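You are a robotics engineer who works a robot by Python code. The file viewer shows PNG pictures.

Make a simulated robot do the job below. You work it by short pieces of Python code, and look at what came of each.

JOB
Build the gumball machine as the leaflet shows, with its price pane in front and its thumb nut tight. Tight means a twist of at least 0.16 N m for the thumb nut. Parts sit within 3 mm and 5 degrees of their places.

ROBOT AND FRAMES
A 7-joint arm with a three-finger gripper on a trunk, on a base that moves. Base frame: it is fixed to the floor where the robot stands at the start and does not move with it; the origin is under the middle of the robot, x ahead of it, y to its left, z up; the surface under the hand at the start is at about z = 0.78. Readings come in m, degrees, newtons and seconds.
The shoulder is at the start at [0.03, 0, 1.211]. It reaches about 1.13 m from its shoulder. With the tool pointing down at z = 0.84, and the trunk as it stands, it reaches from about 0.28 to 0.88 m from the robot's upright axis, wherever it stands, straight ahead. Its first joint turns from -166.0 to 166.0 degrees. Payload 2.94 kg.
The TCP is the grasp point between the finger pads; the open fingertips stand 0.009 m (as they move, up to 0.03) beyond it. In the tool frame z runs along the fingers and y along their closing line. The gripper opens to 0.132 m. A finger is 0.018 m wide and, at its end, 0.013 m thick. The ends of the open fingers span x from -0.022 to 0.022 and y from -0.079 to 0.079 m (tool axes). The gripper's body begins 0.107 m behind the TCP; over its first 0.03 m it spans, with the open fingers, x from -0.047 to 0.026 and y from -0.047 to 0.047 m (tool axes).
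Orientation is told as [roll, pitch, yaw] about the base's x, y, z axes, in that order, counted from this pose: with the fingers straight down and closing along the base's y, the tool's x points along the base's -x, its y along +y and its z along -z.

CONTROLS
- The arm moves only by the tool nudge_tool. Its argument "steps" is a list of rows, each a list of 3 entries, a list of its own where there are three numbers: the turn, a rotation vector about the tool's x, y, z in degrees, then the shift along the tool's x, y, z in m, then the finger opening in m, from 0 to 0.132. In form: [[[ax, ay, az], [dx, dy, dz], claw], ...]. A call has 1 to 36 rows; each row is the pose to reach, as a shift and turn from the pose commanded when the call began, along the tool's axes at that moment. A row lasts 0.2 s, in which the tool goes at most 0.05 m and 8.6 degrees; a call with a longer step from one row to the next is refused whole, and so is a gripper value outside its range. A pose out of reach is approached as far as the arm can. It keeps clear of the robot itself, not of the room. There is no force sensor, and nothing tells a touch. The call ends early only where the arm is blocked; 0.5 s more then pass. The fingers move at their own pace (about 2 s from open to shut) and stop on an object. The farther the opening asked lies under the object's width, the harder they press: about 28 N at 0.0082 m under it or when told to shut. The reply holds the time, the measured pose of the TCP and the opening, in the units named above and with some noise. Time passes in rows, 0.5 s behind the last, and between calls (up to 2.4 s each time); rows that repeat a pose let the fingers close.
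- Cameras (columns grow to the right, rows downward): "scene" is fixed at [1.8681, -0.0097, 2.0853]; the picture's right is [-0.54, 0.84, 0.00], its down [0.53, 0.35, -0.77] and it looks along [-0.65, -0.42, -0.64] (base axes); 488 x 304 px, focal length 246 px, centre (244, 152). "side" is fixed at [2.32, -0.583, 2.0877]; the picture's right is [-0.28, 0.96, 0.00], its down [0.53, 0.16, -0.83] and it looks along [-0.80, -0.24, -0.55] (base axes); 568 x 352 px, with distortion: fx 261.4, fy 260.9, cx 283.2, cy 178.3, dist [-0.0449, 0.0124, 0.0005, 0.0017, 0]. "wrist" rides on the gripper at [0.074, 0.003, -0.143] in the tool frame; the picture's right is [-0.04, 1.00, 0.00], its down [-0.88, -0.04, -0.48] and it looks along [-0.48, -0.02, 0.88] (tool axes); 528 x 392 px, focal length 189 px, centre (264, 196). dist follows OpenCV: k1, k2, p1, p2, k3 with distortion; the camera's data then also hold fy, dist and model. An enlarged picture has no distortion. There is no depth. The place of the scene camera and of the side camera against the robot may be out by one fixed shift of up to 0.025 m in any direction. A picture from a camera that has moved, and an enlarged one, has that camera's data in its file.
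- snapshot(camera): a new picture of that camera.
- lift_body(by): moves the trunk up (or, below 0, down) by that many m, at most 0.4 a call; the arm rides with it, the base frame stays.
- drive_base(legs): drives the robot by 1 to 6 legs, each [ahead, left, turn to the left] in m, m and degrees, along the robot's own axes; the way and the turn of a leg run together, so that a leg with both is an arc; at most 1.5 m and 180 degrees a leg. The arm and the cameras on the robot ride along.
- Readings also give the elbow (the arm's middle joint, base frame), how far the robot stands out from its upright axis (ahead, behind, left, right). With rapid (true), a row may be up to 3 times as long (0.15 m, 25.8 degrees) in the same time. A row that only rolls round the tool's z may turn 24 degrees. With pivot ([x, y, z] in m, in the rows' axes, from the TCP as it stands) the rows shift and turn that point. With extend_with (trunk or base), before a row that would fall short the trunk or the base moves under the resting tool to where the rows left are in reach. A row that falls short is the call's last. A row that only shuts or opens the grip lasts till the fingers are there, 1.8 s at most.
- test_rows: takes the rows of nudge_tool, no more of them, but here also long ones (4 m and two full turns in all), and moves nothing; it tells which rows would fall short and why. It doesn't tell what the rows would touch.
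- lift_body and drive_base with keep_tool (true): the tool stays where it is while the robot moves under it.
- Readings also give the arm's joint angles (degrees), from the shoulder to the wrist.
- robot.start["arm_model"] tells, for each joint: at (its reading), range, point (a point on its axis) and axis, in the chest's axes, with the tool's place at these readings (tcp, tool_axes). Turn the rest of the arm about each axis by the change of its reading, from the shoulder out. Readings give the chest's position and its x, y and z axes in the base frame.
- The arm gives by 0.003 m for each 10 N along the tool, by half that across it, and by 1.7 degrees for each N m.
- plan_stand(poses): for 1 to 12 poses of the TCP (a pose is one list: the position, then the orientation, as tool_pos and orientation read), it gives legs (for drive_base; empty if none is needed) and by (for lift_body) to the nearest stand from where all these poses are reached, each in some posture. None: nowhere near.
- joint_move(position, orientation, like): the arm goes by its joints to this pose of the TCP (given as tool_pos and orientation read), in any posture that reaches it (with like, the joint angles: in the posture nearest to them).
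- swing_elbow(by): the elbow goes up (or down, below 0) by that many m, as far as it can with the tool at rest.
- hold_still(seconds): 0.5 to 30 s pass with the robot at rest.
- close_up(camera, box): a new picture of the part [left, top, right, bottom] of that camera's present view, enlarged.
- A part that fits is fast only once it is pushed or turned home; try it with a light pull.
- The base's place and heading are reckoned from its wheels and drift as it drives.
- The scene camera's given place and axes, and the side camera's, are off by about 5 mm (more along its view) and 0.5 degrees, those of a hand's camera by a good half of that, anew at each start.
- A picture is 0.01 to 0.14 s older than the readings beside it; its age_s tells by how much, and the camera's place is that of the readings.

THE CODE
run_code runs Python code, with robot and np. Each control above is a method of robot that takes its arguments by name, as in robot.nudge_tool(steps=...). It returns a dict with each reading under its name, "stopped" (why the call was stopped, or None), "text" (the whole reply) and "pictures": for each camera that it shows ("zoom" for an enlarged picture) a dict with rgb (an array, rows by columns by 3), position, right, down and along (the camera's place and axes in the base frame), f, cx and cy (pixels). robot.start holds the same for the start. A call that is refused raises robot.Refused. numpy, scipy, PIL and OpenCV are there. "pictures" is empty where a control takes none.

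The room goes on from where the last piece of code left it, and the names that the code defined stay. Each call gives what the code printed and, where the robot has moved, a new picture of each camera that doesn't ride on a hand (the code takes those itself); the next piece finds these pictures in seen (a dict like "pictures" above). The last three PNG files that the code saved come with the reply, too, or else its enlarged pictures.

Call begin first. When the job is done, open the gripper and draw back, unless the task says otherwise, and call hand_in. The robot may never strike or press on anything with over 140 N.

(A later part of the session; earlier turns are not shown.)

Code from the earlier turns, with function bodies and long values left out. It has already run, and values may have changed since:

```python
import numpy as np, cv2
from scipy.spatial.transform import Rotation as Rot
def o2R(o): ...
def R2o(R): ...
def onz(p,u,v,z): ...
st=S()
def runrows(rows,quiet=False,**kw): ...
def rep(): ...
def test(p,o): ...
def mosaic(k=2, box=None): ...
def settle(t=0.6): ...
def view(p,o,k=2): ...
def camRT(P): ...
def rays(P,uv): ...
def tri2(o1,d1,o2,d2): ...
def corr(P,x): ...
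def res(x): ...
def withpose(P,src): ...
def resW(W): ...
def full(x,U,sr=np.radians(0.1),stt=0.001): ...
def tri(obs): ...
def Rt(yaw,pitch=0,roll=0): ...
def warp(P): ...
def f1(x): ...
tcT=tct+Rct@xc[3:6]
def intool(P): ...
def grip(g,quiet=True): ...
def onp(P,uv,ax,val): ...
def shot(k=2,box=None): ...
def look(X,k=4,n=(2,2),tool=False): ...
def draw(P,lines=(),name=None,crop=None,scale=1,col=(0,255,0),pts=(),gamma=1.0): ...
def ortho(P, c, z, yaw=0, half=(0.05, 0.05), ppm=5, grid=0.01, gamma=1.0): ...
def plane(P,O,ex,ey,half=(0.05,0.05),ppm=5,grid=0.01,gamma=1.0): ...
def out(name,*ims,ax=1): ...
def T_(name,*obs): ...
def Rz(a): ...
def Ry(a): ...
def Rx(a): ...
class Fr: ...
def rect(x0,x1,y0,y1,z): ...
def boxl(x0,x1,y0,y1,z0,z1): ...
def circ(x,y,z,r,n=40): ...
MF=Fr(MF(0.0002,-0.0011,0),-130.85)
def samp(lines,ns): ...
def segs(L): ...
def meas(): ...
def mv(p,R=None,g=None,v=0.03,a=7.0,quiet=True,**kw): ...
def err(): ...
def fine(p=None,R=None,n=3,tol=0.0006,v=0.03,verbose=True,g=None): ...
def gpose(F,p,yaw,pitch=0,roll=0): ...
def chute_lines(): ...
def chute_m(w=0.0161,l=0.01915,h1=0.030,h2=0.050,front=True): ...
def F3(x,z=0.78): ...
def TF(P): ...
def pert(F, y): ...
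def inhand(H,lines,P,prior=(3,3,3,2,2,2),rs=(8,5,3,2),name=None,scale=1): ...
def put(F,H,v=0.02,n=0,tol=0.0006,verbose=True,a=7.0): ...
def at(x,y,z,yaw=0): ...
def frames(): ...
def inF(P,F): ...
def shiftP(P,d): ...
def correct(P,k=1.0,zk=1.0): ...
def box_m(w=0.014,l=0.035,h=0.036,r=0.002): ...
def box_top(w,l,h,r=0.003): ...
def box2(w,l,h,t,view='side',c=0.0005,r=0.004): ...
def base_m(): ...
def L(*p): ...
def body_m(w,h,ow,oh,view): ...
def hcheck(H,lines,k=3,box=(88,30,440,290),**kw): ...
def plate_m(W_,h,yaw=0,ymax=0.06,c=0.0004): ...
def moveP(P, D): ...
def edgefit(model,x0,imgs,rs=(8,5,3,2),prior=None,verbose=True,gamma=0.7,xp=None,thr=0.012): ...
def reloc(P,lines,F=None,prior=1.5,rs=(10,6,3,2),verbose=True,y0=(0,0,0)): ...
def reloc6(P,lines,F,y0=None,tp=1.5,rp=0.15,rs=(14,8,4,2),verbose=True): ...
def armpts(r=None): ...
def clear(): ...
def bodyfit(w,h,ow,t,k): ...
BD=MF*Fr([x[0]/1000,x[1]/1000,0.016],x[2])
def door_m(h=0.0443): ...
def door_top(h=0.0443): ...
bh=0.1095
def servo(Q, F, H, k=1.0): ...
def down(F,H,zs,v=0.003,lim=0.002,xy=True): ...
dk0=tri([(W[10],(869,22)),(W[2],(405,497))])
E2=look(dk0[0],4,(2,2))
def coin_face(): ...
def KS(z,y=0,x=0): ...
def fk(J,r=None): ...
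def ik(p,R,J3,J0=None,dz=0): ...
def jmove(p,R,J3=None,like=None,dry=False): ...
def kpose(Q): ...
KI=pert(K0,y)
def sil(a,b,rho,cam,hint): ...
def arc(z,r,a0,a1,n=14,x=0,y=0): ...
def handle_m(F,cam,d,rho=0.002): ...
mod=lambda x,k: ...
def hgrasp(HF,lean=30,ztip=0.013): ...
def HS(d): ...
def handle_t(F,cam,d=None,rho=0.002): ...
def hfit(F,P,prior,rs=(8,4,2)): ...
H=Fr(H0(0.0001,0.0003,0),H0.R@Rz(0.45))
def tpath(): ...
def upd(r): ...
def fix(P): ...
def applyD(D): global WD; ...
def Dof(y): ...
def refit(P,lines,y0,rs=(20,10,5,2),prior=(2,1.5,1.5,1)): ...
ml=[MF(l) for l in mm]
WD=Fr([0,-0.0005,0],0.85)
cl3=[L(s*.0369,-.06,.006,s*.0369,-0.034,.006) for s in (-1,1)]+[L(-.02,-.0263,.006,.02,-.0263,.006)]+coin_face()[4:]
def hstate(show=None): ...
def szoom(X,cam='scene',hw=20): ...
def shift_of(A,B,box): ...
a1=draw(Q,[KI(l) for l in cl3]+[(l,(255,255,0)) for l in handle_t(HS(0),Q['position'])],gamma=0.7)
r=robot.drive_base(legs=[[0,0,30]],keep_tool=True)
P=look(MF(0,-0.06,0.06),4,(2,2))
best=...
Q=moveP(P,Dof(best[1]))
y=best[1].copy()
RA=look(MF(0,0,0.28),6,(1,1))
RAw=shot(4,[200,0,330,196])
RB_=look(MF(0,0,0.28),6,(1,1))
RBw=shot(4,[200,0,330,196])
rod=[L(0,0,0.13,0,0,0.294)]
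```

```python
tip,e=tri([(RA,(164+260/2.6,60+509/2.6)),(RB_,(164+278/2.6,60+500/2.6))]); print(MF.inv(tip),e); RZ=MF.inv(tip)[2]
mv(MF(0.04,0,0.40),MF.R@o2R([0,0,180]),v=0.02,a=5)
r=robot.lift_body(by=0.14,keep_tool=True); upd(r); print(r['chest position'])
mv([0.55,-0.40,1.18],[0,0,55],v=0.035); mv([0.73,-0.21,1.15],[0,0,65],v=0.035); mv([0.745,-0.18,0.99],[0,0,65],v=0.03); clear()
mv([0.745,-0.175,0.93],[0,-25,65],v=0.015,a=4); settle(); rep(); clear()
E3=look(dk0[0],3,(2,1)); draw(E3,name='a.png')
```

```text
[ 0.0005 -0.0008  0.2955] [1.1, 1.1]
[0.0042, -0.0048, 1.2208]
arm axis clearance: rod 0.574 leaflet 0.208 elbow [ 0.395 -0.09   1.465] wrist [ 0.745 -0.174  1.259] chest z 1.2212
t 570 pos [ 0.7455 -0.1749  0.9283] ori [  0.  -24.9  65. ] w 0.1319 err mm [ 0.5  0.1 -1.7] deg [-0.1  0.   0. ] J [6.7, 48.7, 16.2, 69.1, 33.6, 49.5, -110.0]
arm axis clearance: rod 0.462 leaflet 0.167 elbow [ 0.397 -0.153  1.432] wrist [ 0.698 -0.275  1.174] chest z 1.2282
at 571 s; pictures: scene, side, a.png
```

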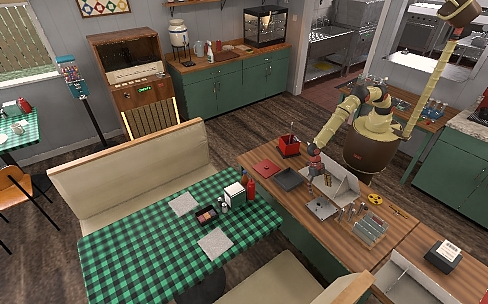

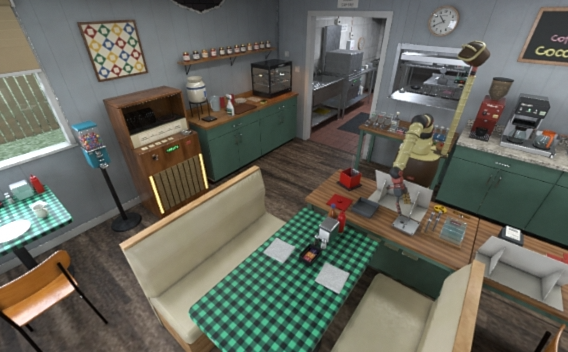

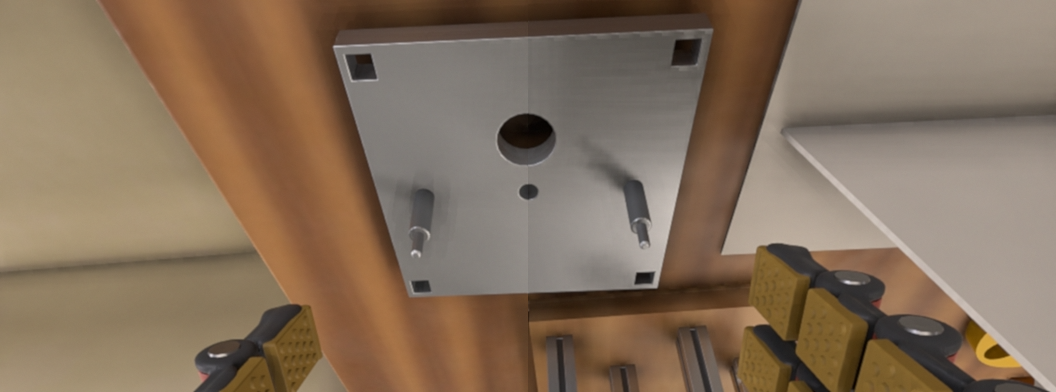

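```python
e2=lambda x,y:(x+200,y+100)
a=[e2(494,452),e2(170,464),e2(116,95),e2(522,76),e2(468,310),e2(185,321),e2(326,293),e2(328,360)]
b=[(334,46),(713,29),(658,288),(411,296),(414,255),(645,246),(529,191),(526,139)]
TT=[tri([(E2,np.array(p,float)),(E3,np.array(q,float))]) for p,q in zip(a,b)]; X=np.array([t[0] for t in TT]); print([t[1][0] for t in TT])
ax=X[0]+X[3]-X[1]-X[2]; DK=Fr(X[:4].mean(0),np.degrees(np.arctan2(ax[1],ax[0]))); print(DK); print((DK.inv(X)*1000).round(1))
def deck_m(F,cam,d,holes=True):
    w,hc,hh,px,pr,sh,th,cr,by,br=d; c=F.inv(cam); o=segs(rect(-w,w,-w,w,0))
    if holes:
        for sx in (-1,1):
            for sy in (-1,1): o+=segs(rect(sx*hc-hh,sx*hc+hh,sy*hc-hh,sy*hc+hh,0))
    for s in (-1,1):
        for t in (-1,1): o.append(sil([s*px,0,0.003],[s*px,0,sh-.002],pr,c,np.cross([0,0,t],c-[s*px,0,0])))
    o+=[circ(0,0,0,cr,20),circ(0,by,0,br)]
    if c[1]<-0.09: o.append(L(-w,-w,-th,w,-w,-th))
    return [F(l) for l in o]
mod=lambda x,k:deck_m(Fr(x[:3]/1000+(k==0)*np.r_[x[14:17]]/1000,x[3]),[E2,E3][k]['position'],x[4:14]/1000)
x=edgefit(mod,np.r_[DK.p*1000,np.degrees(np.arctan2(ax[1],ax[0])),80,70,6,55,5,26,12,5,-30,13,0,0,0],[E2,E3],rs=(5,3,2),prior=[2,2,2,1,2,2,1,2,1,.01,3,1,2,1,1,1,.5])
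DK=Fr(x[:3]/1000,x[3]); dd=x[4:14]/1000
out('a.png',draw(E2,mod(x,0),crop=(300,160,740,580),scale=1.3),draw(E3,mod(x,1),crop=(320,0,730,310),scale=1.7))
Qd=inF(E3,DK); print('shoulder',onp(Qd,(419,236),1,0),onp(Qd,(640,222),1,0))
```

```text
[0.5, 0.6, 0.3, 0.7, 2.9, 0.6, 0.1, 0.8]
Fr([ 766.7 -129.5  800.3] mm, rpy [  0.     0.   -25.12])
[[ 75.4 -75.4   0.2]
 [-75.1 -75.2  -0.1]
 [-75.4  75.2   0.5]
 [ 75.1  75.4  -0.6]
 [ 53.    0.3  41.7]
 [-52.3   0.6  41.5]
 [  0.2  -0.2  -0.3]
 [  0.3 -29.1  -1.2]]
fit [ 766.99 -129.89  800.56  -25.1    81.18   69.87    5.65   54.42    5.06
   26.      8.11    4.6   -29.     13.28   -0.45    0.25   -0.09] med px 0.44 inl 0.69 n 641
shoulder [0.0523 0.     0.0294] [-0.0523  0.      0.0258]
at 571 s; pictures: a.png
```

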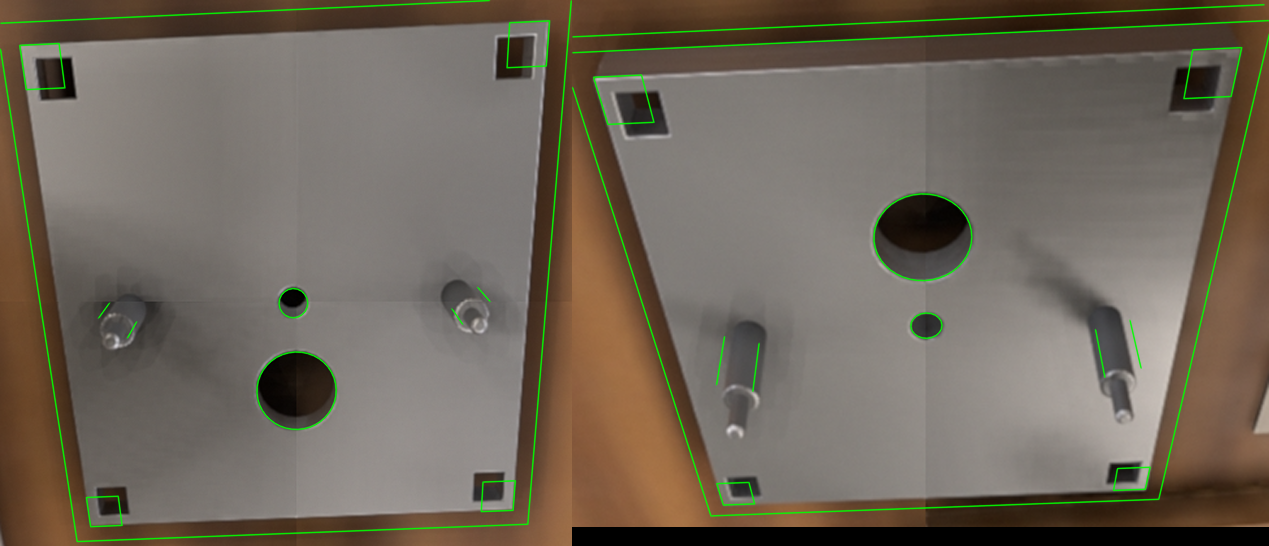

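```python
x=edgefit(mod,np.r_[766.7,-129.5,800.4,-25.1,75.3,65.5,5.6,52.4,5,27,12,4.6,-29,13.3,0,0,0],[E2,E3],rs=(4,3,2),prior=[2,2,2,1,2,2,1,2,1,.01,3,1,2,1,1,1,.5])
DK=Fr(x[:3]/1000,x[3]); dd=x[4:14]/1000
out('a.png',draw(E2,mod(x,0),crop=(300,160,740,580),scale=1.3),draw(E3,mod(x,1),crop=(320,0,730,310),scale=1.7))
def dgrasp(DK,al=40):
    a=np.radians(al); tip=np.array([0,0.010,0.0172]); tcp=tip+0.0175*np.array([0,-np.sin(a),np.cos(a)]); return gpose(DK,tcp,90,-al)
gp,gR=dgrasp(DK); print(R2o(gR),test(gp,R2o(gR)))
```

```text
fit [ 766.96 -130.03  800.88  -25.09   75.48   66.36    5.17   52.27    4.94
   27.     13.15    4.56  -29.15   13.26   -0.38    0.61   -0.35] med px 0.21 inl 1.00 n 629
[  0.     -40.      64.9117] every row is in reach
at 571 s; pictures: scene, side, a.png
```

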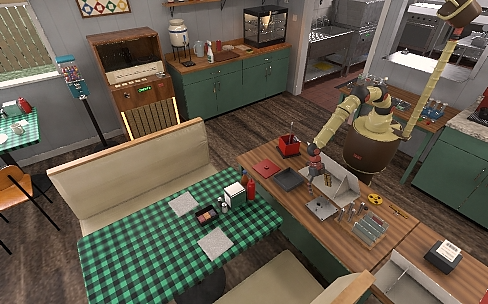

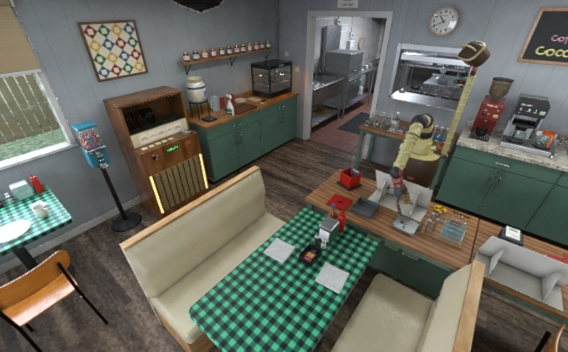

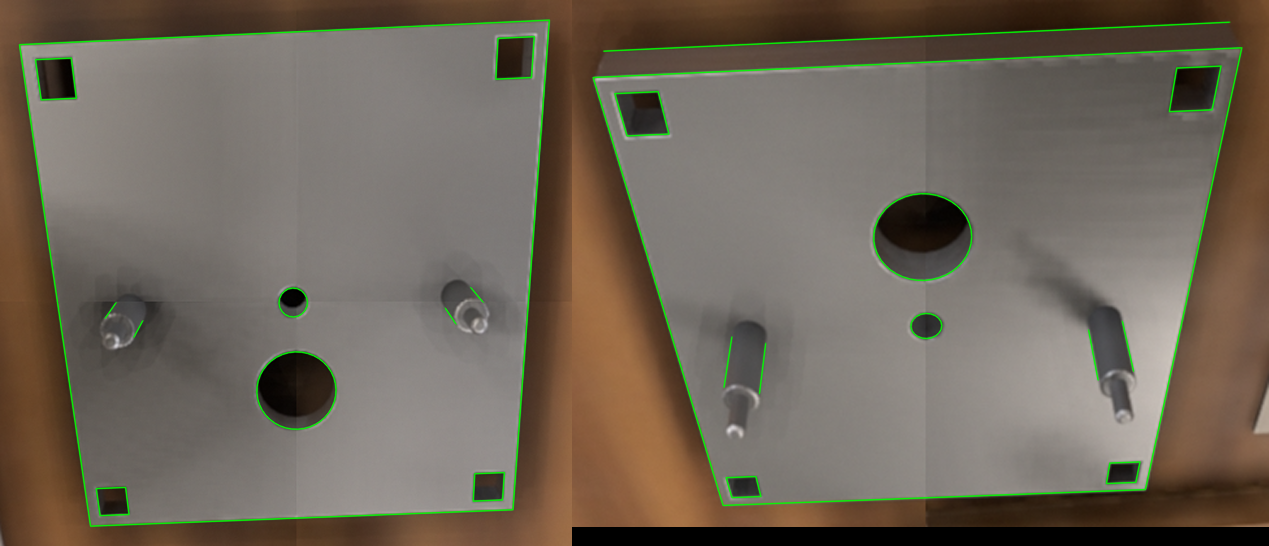

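```python
fine(gp+[0,0,0.045],gR,v=0.01,n=1); clear()
P=look(DK(0,-0.03,0),4,(2,1)); 
def dlines(F,cam): 
    o=deck_m(F,cam,dd); return o
def dfit(F,P,prior,rs=(8,4,2)):
    y=edgefit(lambda y,k:deck_m(pert(F,y),P['position'],dd),np.zeros(6),[P],rs=rs,prior=prior); return pert(F,y)
DK2=dfit(DK,P,[2,2,1,.1,.1,.5]); gp,gR=dgrasp(DK2); servo(P,DK,H,0.7)
mv(gp+[0,0,0.006],gR,v=0.007); fine(gp,gR,v=0.003,n=1,tol=0.0008); clear()
P=look(DK(0,-0.02,0.01),3,(2,1)); DK3=dfit(DK2,P,[2,2,1,.1,.1,.5]); H0=TF(P).I()*DK3; print(H0, Fr(gp,gR).I()*DK2)
a1=draw(P,deck_m(DK3,P['position'],dd))
grip(0.10,False)
P=look(DK(0,-0.02,0.01),3,(2,1)); H=dfit(H0,intool(P),[1,1,1,1,1,1]); print(H)
out('a.png',a1,draw(intool(P),deck_m(H,tcT,dd)),ax=0)
```

```text
e [ 1.   0.8 -0.8] [-0.27  0.01 -0.17]
  e [-1.  -0.8 -0.2] [0.23 0.31 0.27]
arm axis clearance: rod 0.429 leaflet 0.141 elbow [ 0.416 -0.169  1.369] wrist [ 0.694 -0.287  1.084] chest z 1.2282
fit [-0.01 -1.05  0.11  0.03 -0.04 -0.11] med px 0.45 inl 0.48 n 408
  e [0.4 0.6 1.3] [ 0.02 -0.09  0.05]
  e [-0.3  0.1 -1.2] [ 0.06 -0.06  0.06]
arm axis clearance: rod 0.418 leaflet 0.113 elbow [ 0.425 -0.173  1.334] wrist [ 0.691 -0.288  1.037] chest z 1.2282
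fit [ 0.02 -0.01  0.82  0.03  0.01  0.06] med px 0.27 inl 0.75 n 383
Fr([17.5 -0.4 22.7] mm, rpy [139.95  -0.03 -89.97]) Fr([18.7  0.  24.2] mm, rpy [140.  -0. -90.])
t 580 pos [ 0.7658 -0.1323  0.8313] ori [  0.  -40.   64.9] w 0.1137 err mm [0.5 0.6 0.1] deg [-0.1  0.1  0.2] J [7.8, 60.3, 20.1, 60.6, 54.6, 52.3, -127.9]
fit [-0.05  0.71 -0.4   0.05  0.01  0.01] med px 0.29 inl 0.73 n 384
Fr([17.2 -0.3 23.4] mm, rpy [140.01  -0.05 -89.98])
at 580 s; pictures: scene, side, a.png
```

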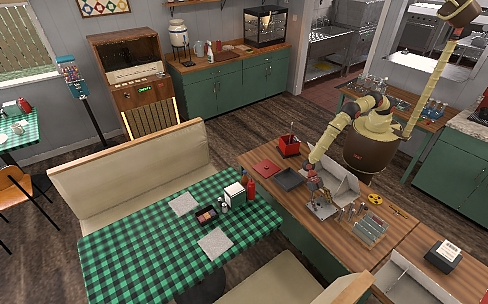

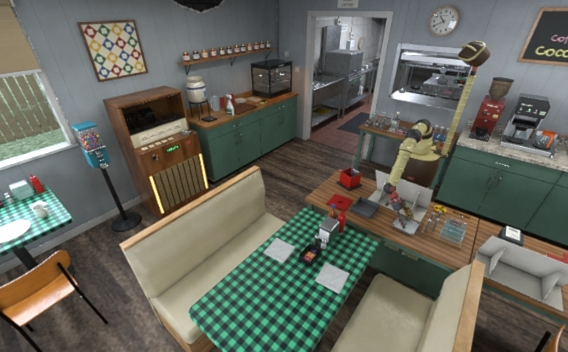

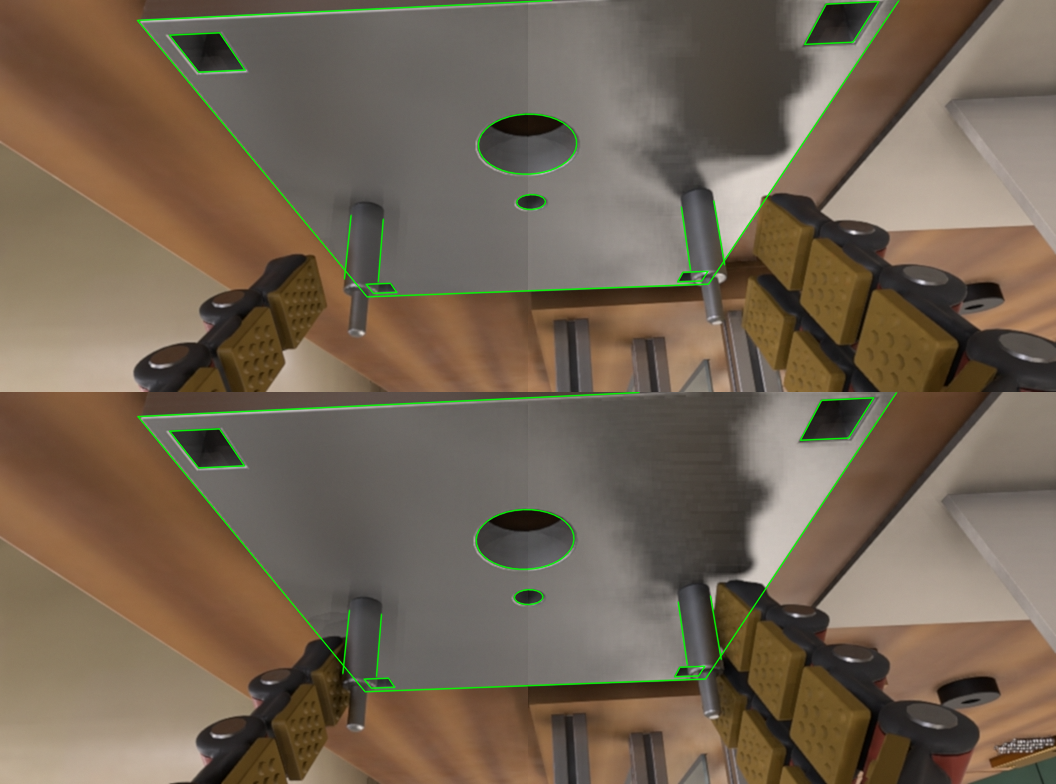

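```python
def dcheck(H):
    P=look(H(0,-0.03,0.01),3,(2,2),tool=True); H2=dfit(H,intool(P),[1,1,1,2,1,1]); print(H2,'w',st.w); return H2,P
mv(st.tp+[0,0,0.015],v=0.004); H,P=dcheck(H); rep()
if st.q>0.5:
    mv(st.tp+[0,0,0.15],v=0.012); H,P=dcheck(H)
draw(intool(P),deck_m(H,tcT,dd),'a.png',crop=(100,50,950,600))
```

```text
fit [ 0.   -0.01 -0.07 -0.03 -0.05 -0.06] med px 0.29 inl 0.87 n 383
Fr([17.2 -0.3 23.5] mm, rpy [139.97   0.03 -89.96]) w 0.1137
t 581 pos [ 0.7656 -0.1331  0.8448] ori [ -0.  -40.   64.8] w 0.1137 err mm [ 0.3 -0.2 -1.4] deg [-0.1  0.1  0.1] J [7.9, 58.5, 20.2, 61.7, 54.2, 52.6, -127.4]
fit [ 0.    0.06 -0.03  0.02  0.12  0.09] med px 0.28 inl 0.84 n 383
Fr([17.2 -0.3 23.5] mm, rpy [140.    -0.12 -89.96]) w 0.1137
at 584 s; pictures: scene, side, a.png
```

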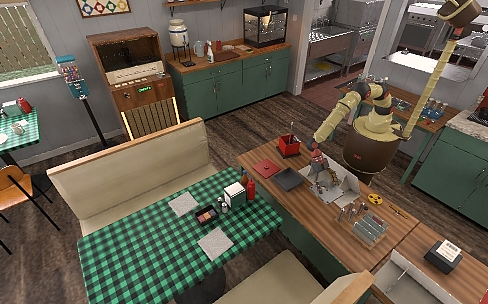

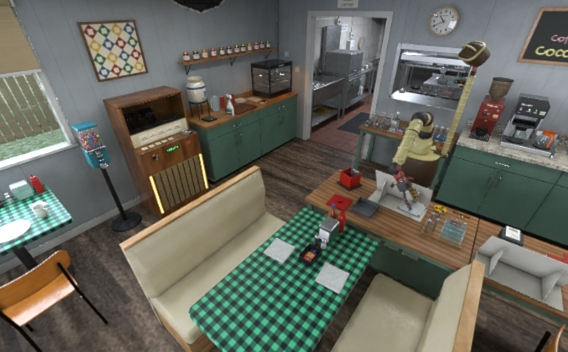

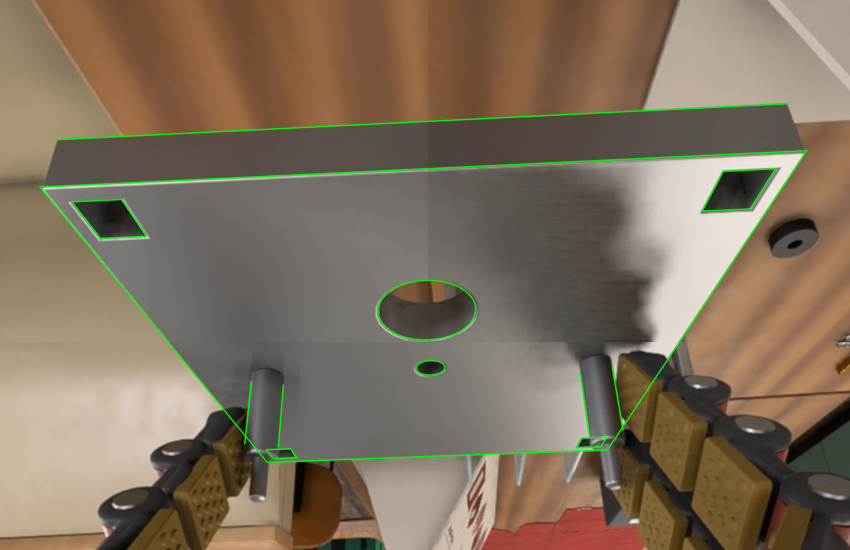

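```python
put(Fr([0.765,-0.14,1.15],-25.1),H,v=0.02)
put(Fr([0.62,-0.40,1.16],-65),H,v=0.025,a=4); rep()
put(Fr([0.45,-0.56,1.16],-105),H,v=0.025,a=4); rep()
r=robot.lift_body(by=-0.16,keep_tool=True); upd(r); rep()
st.off[:]=0; st.roff[:]=0
put(at(0,0.045,RZ+0.085),H,v=0.015,a=3); put(at(0,0.045,RZ+0.085),H,n=1); rep()
H,P=dcheck(H)
def rod_m(cam,z0,z1,x=0.0,y=0.0,r=0.004):
    c=MF.inv(cam); return [MF(sil([x,y,z0],[x,y,z1],r,c,np.cross([0,0,t],c))) for t in (-1,1)]
P=look(MF(0,0,RZ-0.03),6,(1,1))
draw(P,rod_m(P['position'],0.2,RZ)+[MF(circ(0,0,RZ,0.003))],'a.png',scale=1.6)
```

```text
t 590 pos [ 0.6181 -0.399   1.188 ] ori [  0. -40.  25.] w 0.1137 err mm [ 0.7  2.3 -0.7] deg [-0.   0.1  0.1] J [31.9, 21.2, 18.7, 82.2, 48.7, 54.8, -100.4]
t 593 pos [ 0.4467 -0.5598  1.1897] ori [  0.1 -40.  -15.2] w 0.1137 err mm [-0.8  0.2  1. ] deg [ 0.1  0.  -0. ] J [48.6, 11.8, 22.8, 92.5, 54.0, 36.9, -88.8]
t 596 pos [ 0.4466 -0.5607  1.1897] ori [  0.1 -40.  -15.2] w 0.1137 err mm [-0.9 -0.7  1. ] deg [ 0.1  0.  -0. ] J [48.5, 7.2, 16.6, 84.2, 39.2, 50.1, -68.6]
  e [ 0.  -0.9  0.2] [0.03 0.02 0.19]
  e [ 0.7 -0.   1.1] [0.02 0.08 0.19]
t 600 pos [ 0.371  -0.591   1.1901] ori [ -0.1 -39.9 -40.7] w 0.1137 err mm [-0.  -1.1  0.7] deg [0.1 0.1 0.4] J [50.6, 0.6, 16.9, 92.7, 27.7, 35.6, -42.9]
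fit [-0.12 -0.04  0.12 -0.03 -0.09 -0.08] med px 0.25 inl 0.89 n 383
Fr([17.1 -0.2 23.4] mm, rpy [139.96   0.   -89.96]) w 0.1137
at 601 s; pictures: scene, side, a.png
```

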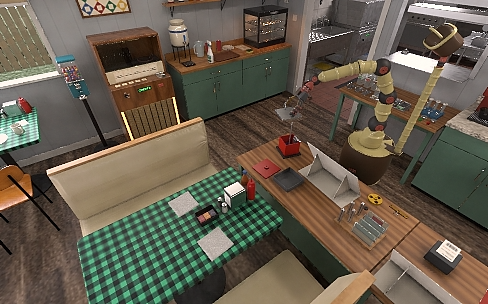

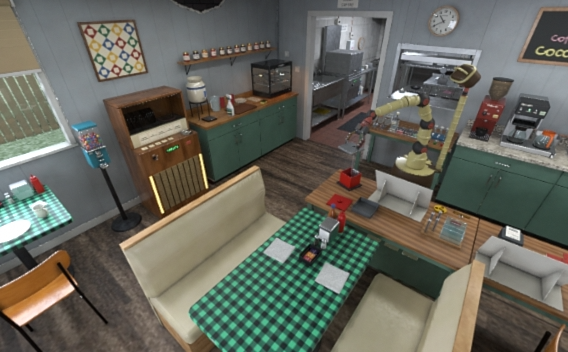

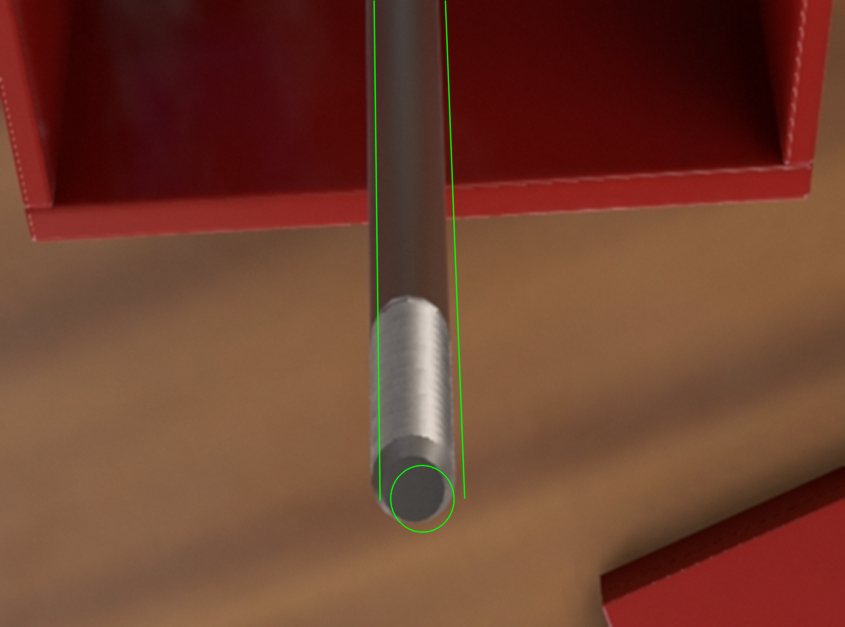

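```python
t=onz(P,414/1.6,489/1.6,0.78+RZ); print(MF.inv(t))
RF=MF*Fr([0.0006,-0.0009,0],0)
put(RF*Fr([0,0,RZ+0.05],0),H,v=0.012)
put(RF*Fr([0,0,RZ+0.019],0),H,v=0.006,n=3,tol=0.0005)
def rodcheck(H,z0=0.13,z1=None,show=None):
    z1=z1 or (MF.inv(st.pos)[2]-0.165)
    P=shot(6,[222,0,310,65]); y=edgefit(lambda y,k:rod_m(P['position'],z0,z1,y[0]/1000,-0.0009),[0.5],[P],rs=(12,5,2),prior=[3],verbose=False)
    k=RF.I()*TF(P)*H; print('rod seen at x=%.2f inl %.2f'%(y[0],st.q),'part',k)
    if show: draw(P,rod_m(P['position'],z0,z1,y[0]/1000,-0.0009),show)
    return P,k,y[0]
P,k,rx=rodcheck(H,show='a.png')
```

```text
[ 0.0007 -0.001   0.2955]
  e [ 0.1  1.1 -0.1] [-0.05  0.17  0.03]
  e [0.4 0.3 0.4] [-0.06  0.1   0.03]
rod seen at x=0.52 inl 0.62 part Fr([ -0.4   0.1 314.9] mm, rpy [-0.04 -0.11  0.03])
at 605 s; pictures: scene, side, a.png
```

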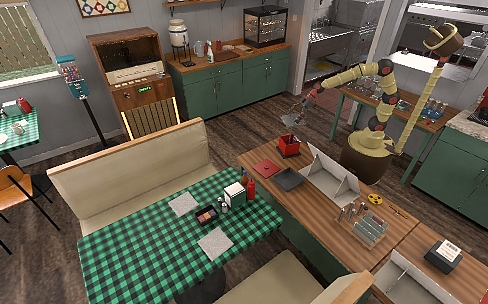

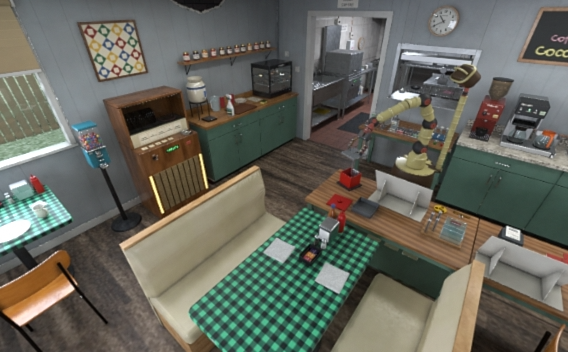

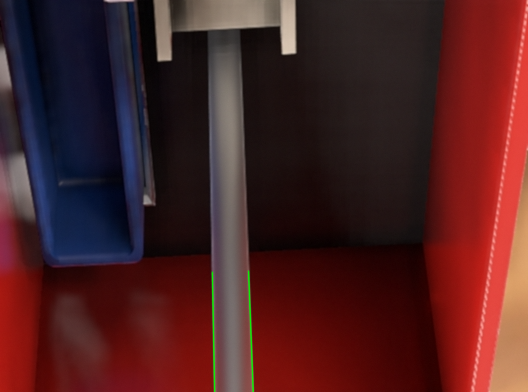

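```python
st.off=st.off+RF.R@[0.0002,0,0]
ok=down(RF,H,[RZ+0.014,RZ+0.011,RZ+0.008,RZ+0.004,RZ-0.003],v=0.002,lim=0.002)
P=look(H(0,0,0),6,(1,1),tool=True); H2=dfit(H,intool(P),[1,1,1,1,1,1],rs=(4,2)); draw(intool(P),[H(circ(0,0,0,dd[7]))],'a.png')
```

```text
z 0.3095 err [-0.7  0.6  0.2] [-0.   0.1 -0. ] w 0.1137
z 0.3065 err [-0.   0.2 -0.6] [0.  0.2 0. ] w 0.1137
z 0.3035 err [ 0.6  1.3 -0.1] [-0.   0.1  0.1] w 0.1137
z 0.2995 err [-0.6  0.1 -0.3] [-0.2  0.  -0.1] w 0.1137
z 0.2925 err [ 0.3 -0.8  0.4] [-0.1  0.1  0.1] w 0.1137
fit [-0.15 -0.57  0.27 -0.01  0.    0.05] med px 0.46 inl 0.14 n 507
at 609 s; pictures: scene, side, a.png
```

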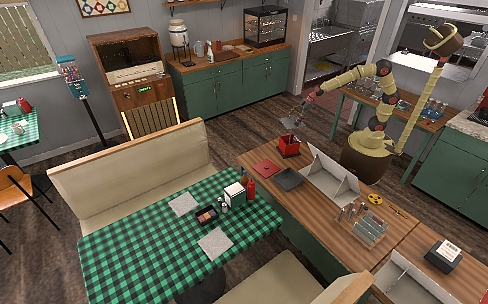

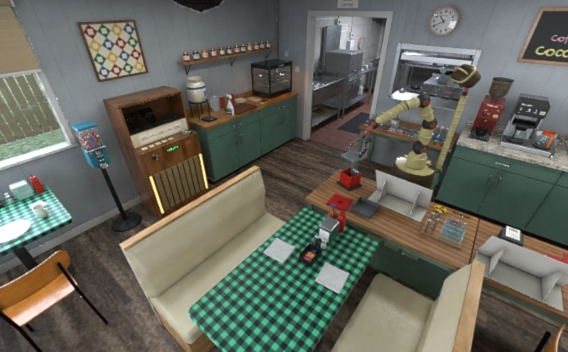

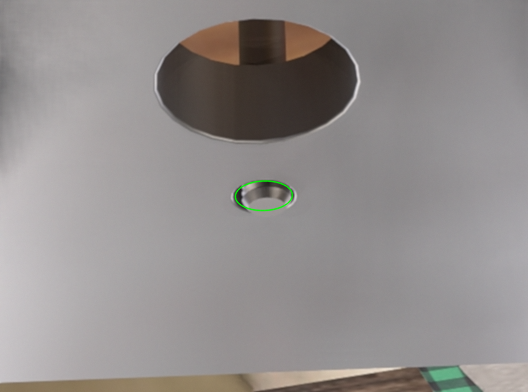

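```python
ok=down(RF,H,[0.28,0.26,0.235,0.21,0.185,0.165,0.154],v=0.005,lim=0.0025); rep()
P=look(H(0,-0.05,-0.01),3,(2,2),tool=True); H=dfit(H,intool(P),[1,1,1,2,1,1]); print(MF.I()*TF(P)*H)
Z=szoom(MF(0,0,0.16),'scene',26); Z2=szoom(MF(0,0,0.16),'side',26)
out('a.png',draw(P,ml+deck_m(TF(P)*H,P['position'],dd),crop=(100,0,950,600))); out('b.png',draw(Z,scale=1.3),draw(Z2,scale=1.1))
```

```text
z 0.2800 err [ 0.2 -0.8  6.1] [-0.5 -0.2  0.1] w 0.1137
t 610 pos [ 0.3346 -0.5611  1.0958] ori [ -0.3 -40.6 -40.6] w 0.1137 err mm [-0.4  0.3  6.9] deg [-0.5 -0.1  0.3] J [53.2, -5.1, 27.1, 101.2, 43.2, 25.9, -62.0]
fit [-0.02 -0.02  0.03  0.1  -0.01  0.  ] med px 0.32 inl 0.85 n 383
Fr([  0.9  -1.4 286.1] mm, rpy [ 0.55 -0.28  0.07])
at 610 s; pictures: scene, side, a.png, b.png
```

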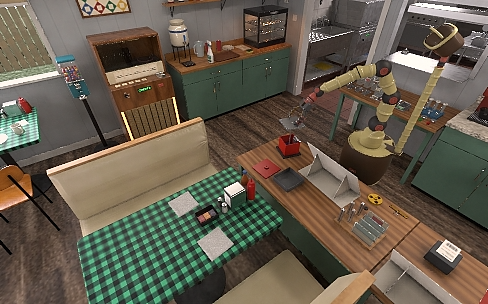

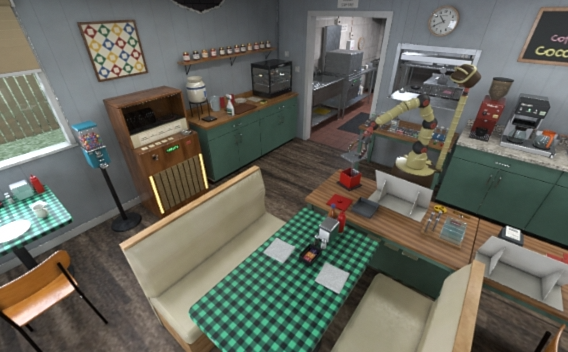

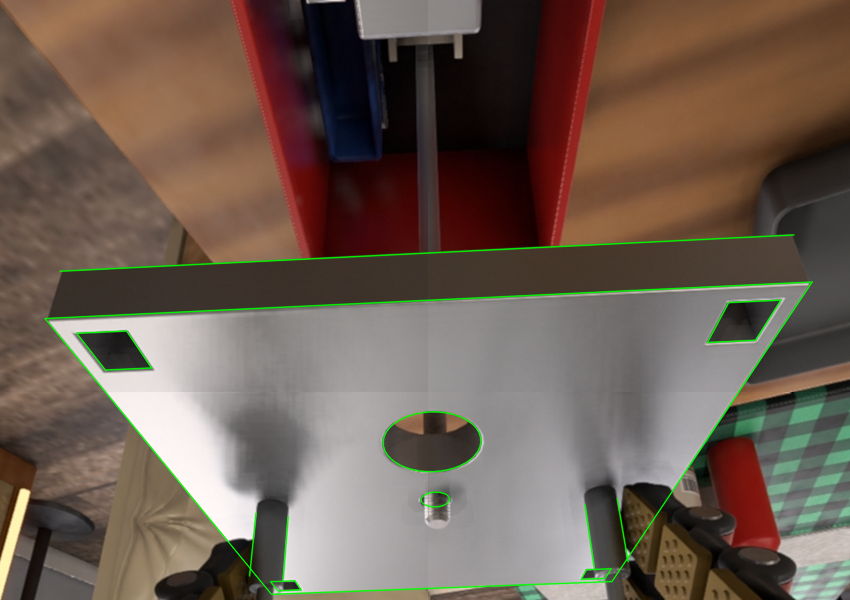

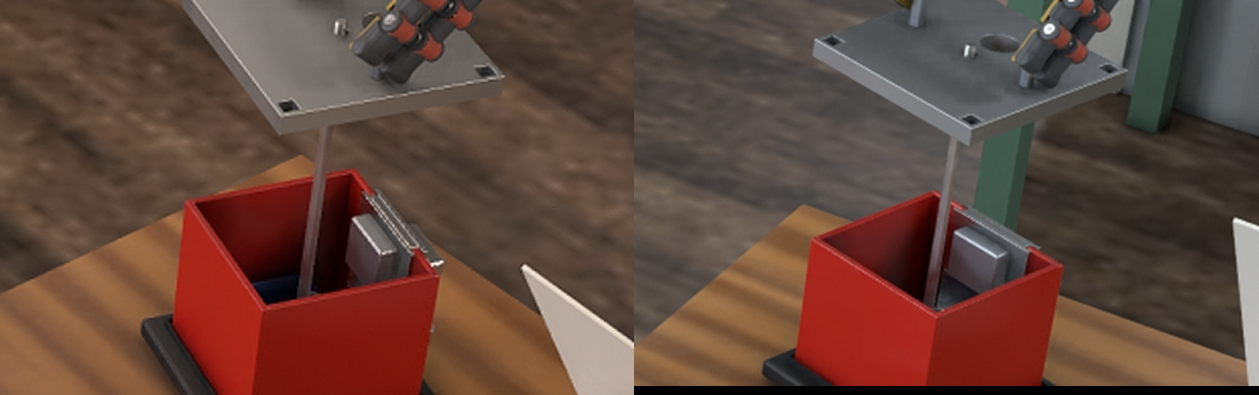

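```python
put(RF*Fr([0,0,0.2885],0),H,v=0.003)
def rodinhole(H,zs=(0.002,0.006),r=0.004,name=None):
    P=look(H(0,0,0),6,(1,1),tool=True); Q=intool(P); c=H.inv(tcT)
    return P,plane(Q,H(0,0,0),-H.R[:,0],H.R[:,1],(0.01,0.012),24,0.002,gamma=0.8)
P,a=rodinhole(H); print(RF.I()*TF(P)*H); out('a.png',a,draw(P,crop=(184,130,344,290),scale=3.6))
```

```text
Fr([  1.1   0.4 288.8] mm, rpy [ 0.03 -0.03  0.11])
at 611 s; pictures: scene, side, a.png
```

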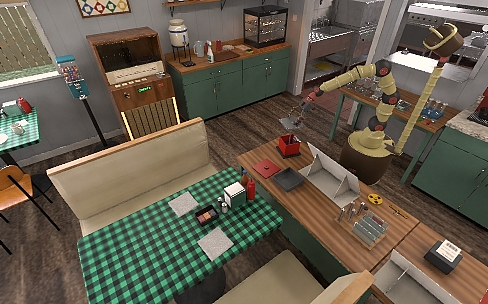

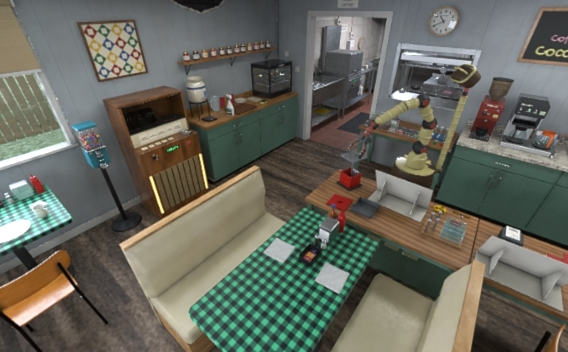

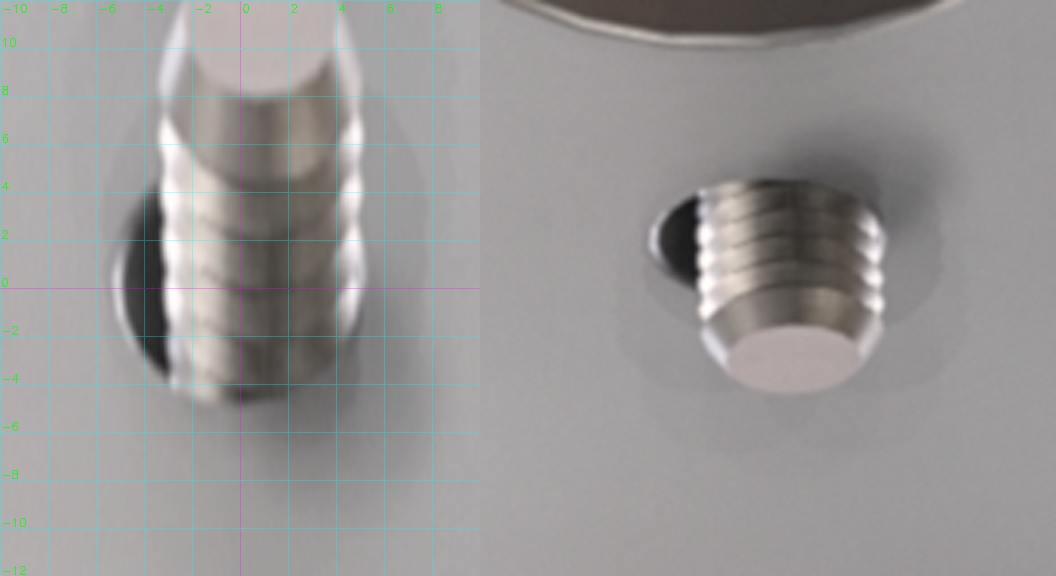

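```python
st.off=st.off+RF.R@[-0.0011,-0.0003,0]
def wiggle(F,H,z,r=0.0008,n=8,turns=1):
    rows=[]
    for i in range(n*turns+1):
        a=2*np.pi*i/n; rr=r if i<n*turns else 0
        T=F*Fr([rr*np.cos(a),rr*np.sin(a),z],0)*H.I(); rows.append((T.p+st.off,Rot.from_rotvec(st.roff).as_matrix()@T.R,st.g))
    runrows(rows,quiet=True); st.tp=T.p; st.tR=T.R; e=(meas().p-st.tp)@F.R; print(' wiggle z %.4f err'%z,(e*1000).round(1)); return e
put(RF*Fr([0,0,0.2885],0),H); P,a=rodinhole(H)
ok=down(RF,H,[0.286,0.284,0.282],v=0.002,lim=0.0017,xy=False)
if not ok:
    e=wiggle(RF,H,st.tp[2]-(RF*H.I()).p[2],r=0.001)
P,b=rodinhole(H); out('a.png',a,b)
```

```text
z 0.2860 err [ 0.3 -1.  -0.1] [-0.1  0.1  0.1] w 0.1137
z 0.2840 err [ 1.  -0.5  2.7] [-0.2 -0.   0.1] w 0.1137
 wiggle z 0.2840 err [ 0.5 -1.2  2.5]
at 614 s; pictures: scene, side, a.png
```

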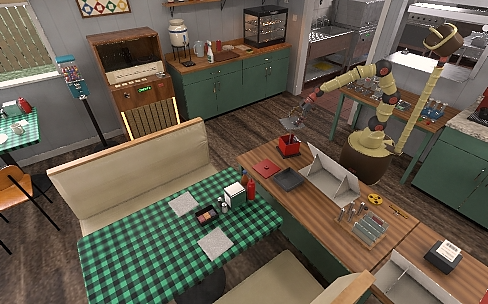

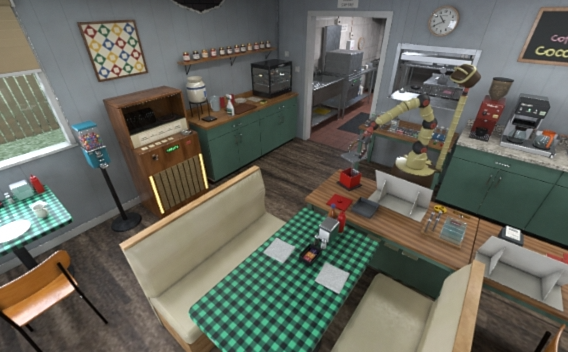

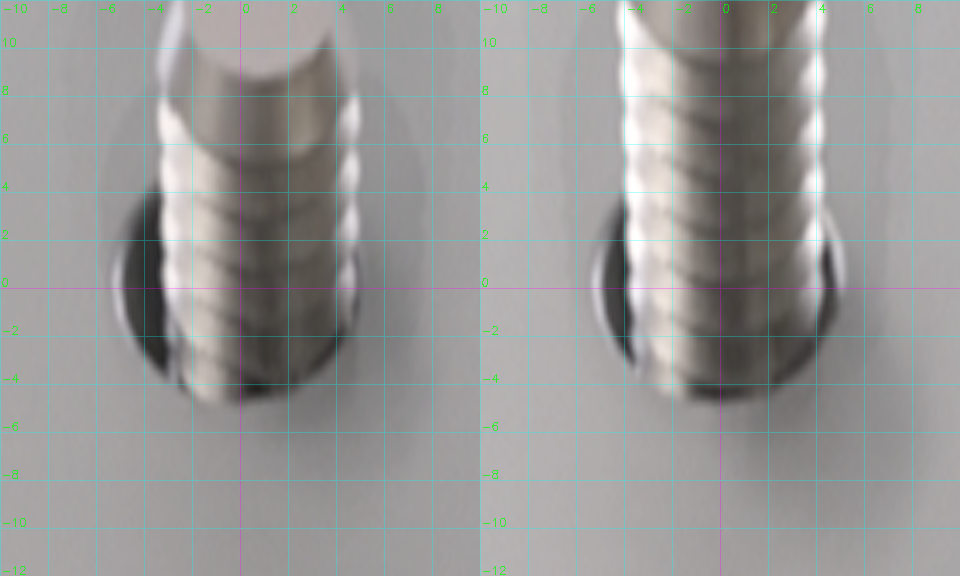

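```python
for dy in (0.0011,0.0009):
    put(RF*Fr([0,0,0.289],0),H,v=0.003)
    RF=RF*Fr([0,dy,0],0); put(RF*Fr([0,0,0.289],0),H,v=0.003)
    ok=down(RF,H,[0.286,0.284,0.282],v=0.002,lim=0.0017,xy=False)
    if ok: break
P,b=rodinhole(H); out('a.png',b); print(MF.I()*RF)
```

```text
z 0.2860 err [-0.5 -1.  -0.6] [-0.1  0.1 -0. ] w 0.1137
z 0.2840 err [0.5 0.7 1.2] [-0.1  0.  -0. ] w 0.1137
z 0.2820 err [ 0.7 -0.4 -0.3] [-0.1  0.   0. ] w 0.1137
Fr([0.6 0.2 0. ] mm, rpy [0. 0. 0.])
at 618 s; pictures: scene, side, a.png
```

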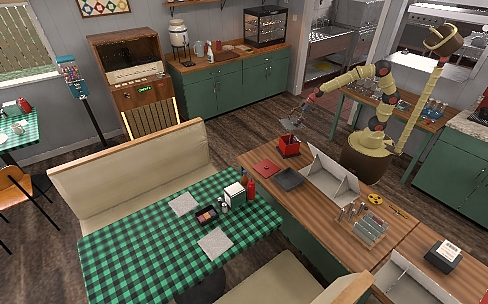

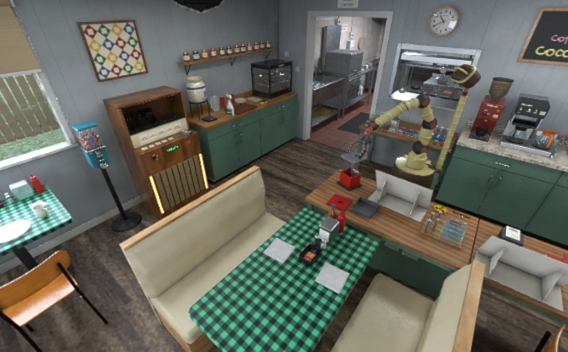

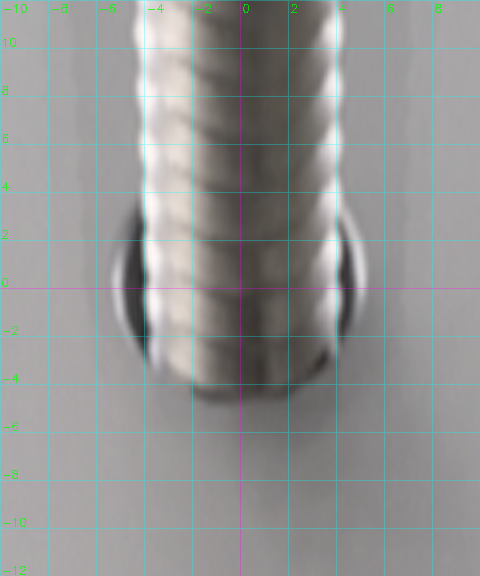

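```python
RF=MF*Fr([0.0007,0.0,0],0)
ok=down(RF,H,[0.275,0.265,0.25,0.23,0.21,0.19,0.17,0.154],v=0.004,lim=0.0025); rep()
P=look(H(0,-0.05,-0.01),3,(2,2),tool=True); H=dfit(H,intool(P),[1,1,1,2,1,1]); print(MF.I()*TF(P)*H)
Z=szoom(MF(0,0,0.12),'scene',24); Z2=szoom(MF(0,0,0.12),'side',24)
out('a.png',draw(P,ml+deck_m(TF(P)*H,P['position'],dd),crop=(100,0,950,560))); out('b.png',draw(Z,scale=1.2),draw(Z2,scale=1.0))
```

```text
z 0.2750 err [ 0.3 -0.8 -1.3] [-0.2  0.1  0. ] w 0.1137
z 0.2650 err [ 0.9  0.1 -0.4] [-0.2  0.1  0. ] w 0.1137
z 0.2500 err [-1.1  0.5 -1.4] [-0.2  0.1  0. ] w 0.1137
z 0.2300 err [0.4 0.2 0.5] [-0.2  0.1  0.1] w 0.1137
z 0.2100 err [-1.3 -0.4 -0.9] [-0.2  0.1  0.1] w 0.1137
z 0.1900 err [0.8 0.1 0.1] [-0.   0.1  0. ] w 0.1137
z 0.1700 err [ 0.9 -1.3 -0.7] [-0.   0.2  0.1] w 0.1137
z 0.1540 err [ 0.4 -0.   0.5] [-0.1  0.1  0.1] w 0.1137
t 628 pos [ 0.336  -0.5617  0.9636] ori [ -0.2 -40.  -40.7] w 0.1137 err mm [-0.8 -0.4  0.8] deg [-0.2  0.2  0.3] J [53.1, -7.1, 49.9, 93.1, 67.9, 18.6, -88.6]
fit [ 0.01  0.04 -0.02  0.09  0.03  0.01] med px 0.29 inl 0.86 n 383
Fr([  1.2   0.  154.5] mm, rpy [ 0.1  -0.13  0.1 ])
at 628 s; pictures: scene, side, a.png, b.png
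```

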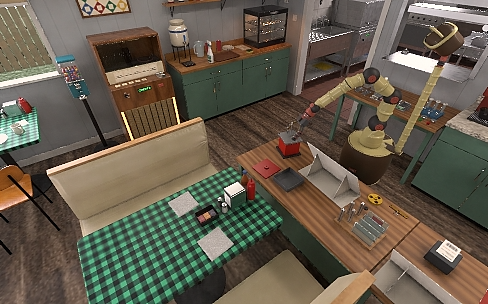

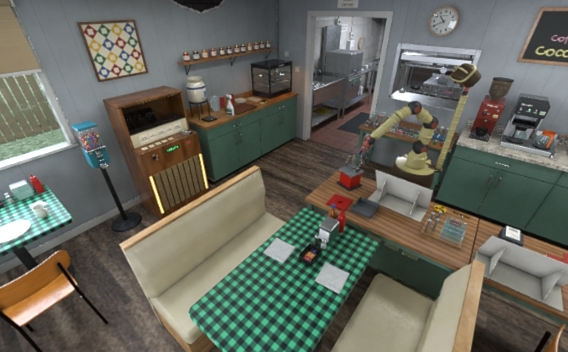

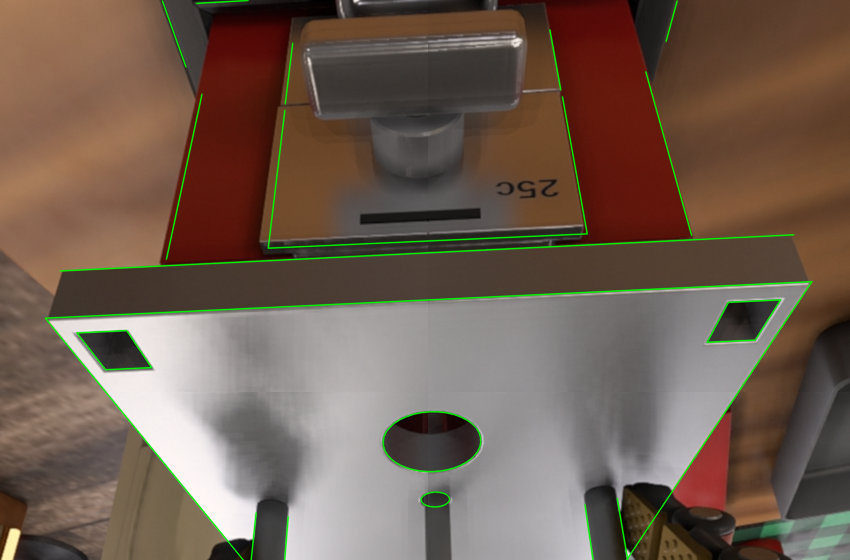

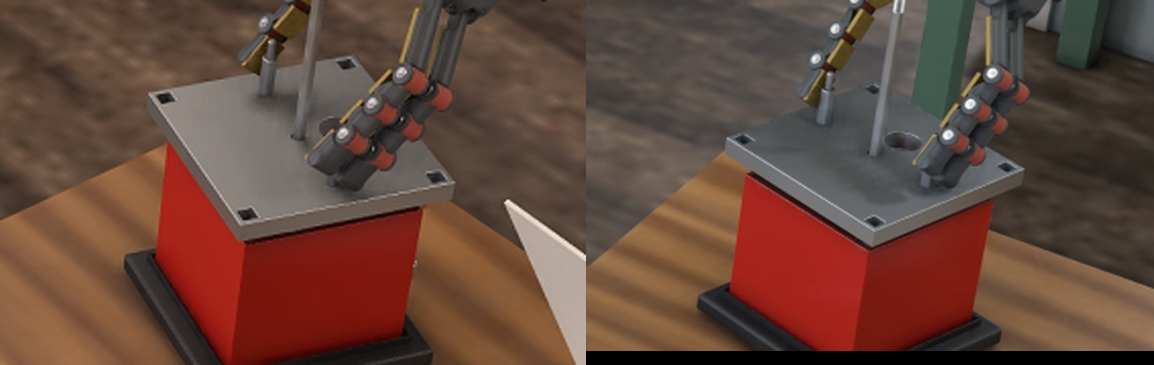

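```python
ok=down(RF,H,[0.149,0.146,0.143,0.140,0.138,0.136],v=0.002,lim=0.002,xy=False); rep()
Z=szoom(MF(0,0,0.12),'scene',24); Z2=szoom(MF(0,0,0.12),'side',24)
P=look(H(0,-0.05,-0.01),3,(2,2),tool=True); H=dfit(H,intool(P),[1,1,1,2,1,1]); Q=reloc(P,ml[:3]+ml[3:7],rs=(8,4,2)); print(MF.I()*TF(Q)*H)
out('b.png',draw(Z,scale=1.2),draw(Z2,scale=1.0))
```

```text
z 0.1490 err [-0.6  0.3  0.7] [-0.2 -0.   0.1] w 0.1137
z 0.1460 err [ 0.  -0.5  1.1] [-0.2 -0.1  0.1] w 0.1137
z 0.1430 err [0.1 0.2 0.6] [-0.2 -0.   0. ] w 0.1137
z 0.1400 err [ 0.3  0.8 -0.1] [-0.2 -0.   0.1] w 0.1137
z 0.1380 err [-0.5  1.1  1.9] [-0.  -0.1 -0.1] w 0.1137
z 0.1360 err [-0.5  1.1  3.9] [-0.  -0.1 -0.1] w 0.1137
t 632 pos [ 0.3367 -0.5624  0.9492] ori [  0.1 -40.  -41.1] w 0.1137 err mm [-0.3 -1.2  4.4] deg [-0.  -0.   0.1] J [53.0, -7.5, 53.4, 90.9, 70.7, 18.2, -91.2]
fit [ 0.   -0.04  0.02 -0.08 -0.    0.01] med px 0.32 inl 0.84 n 383
fit [ 0.51 -0.39  0.  ] med px 0.34 inl 0.43 n 172
Fr([  0.2   1.7 139.9] mm, rpy [ 0.03  0.07 -0.13])
at 632 s; pictures: scene, side, b.png
```

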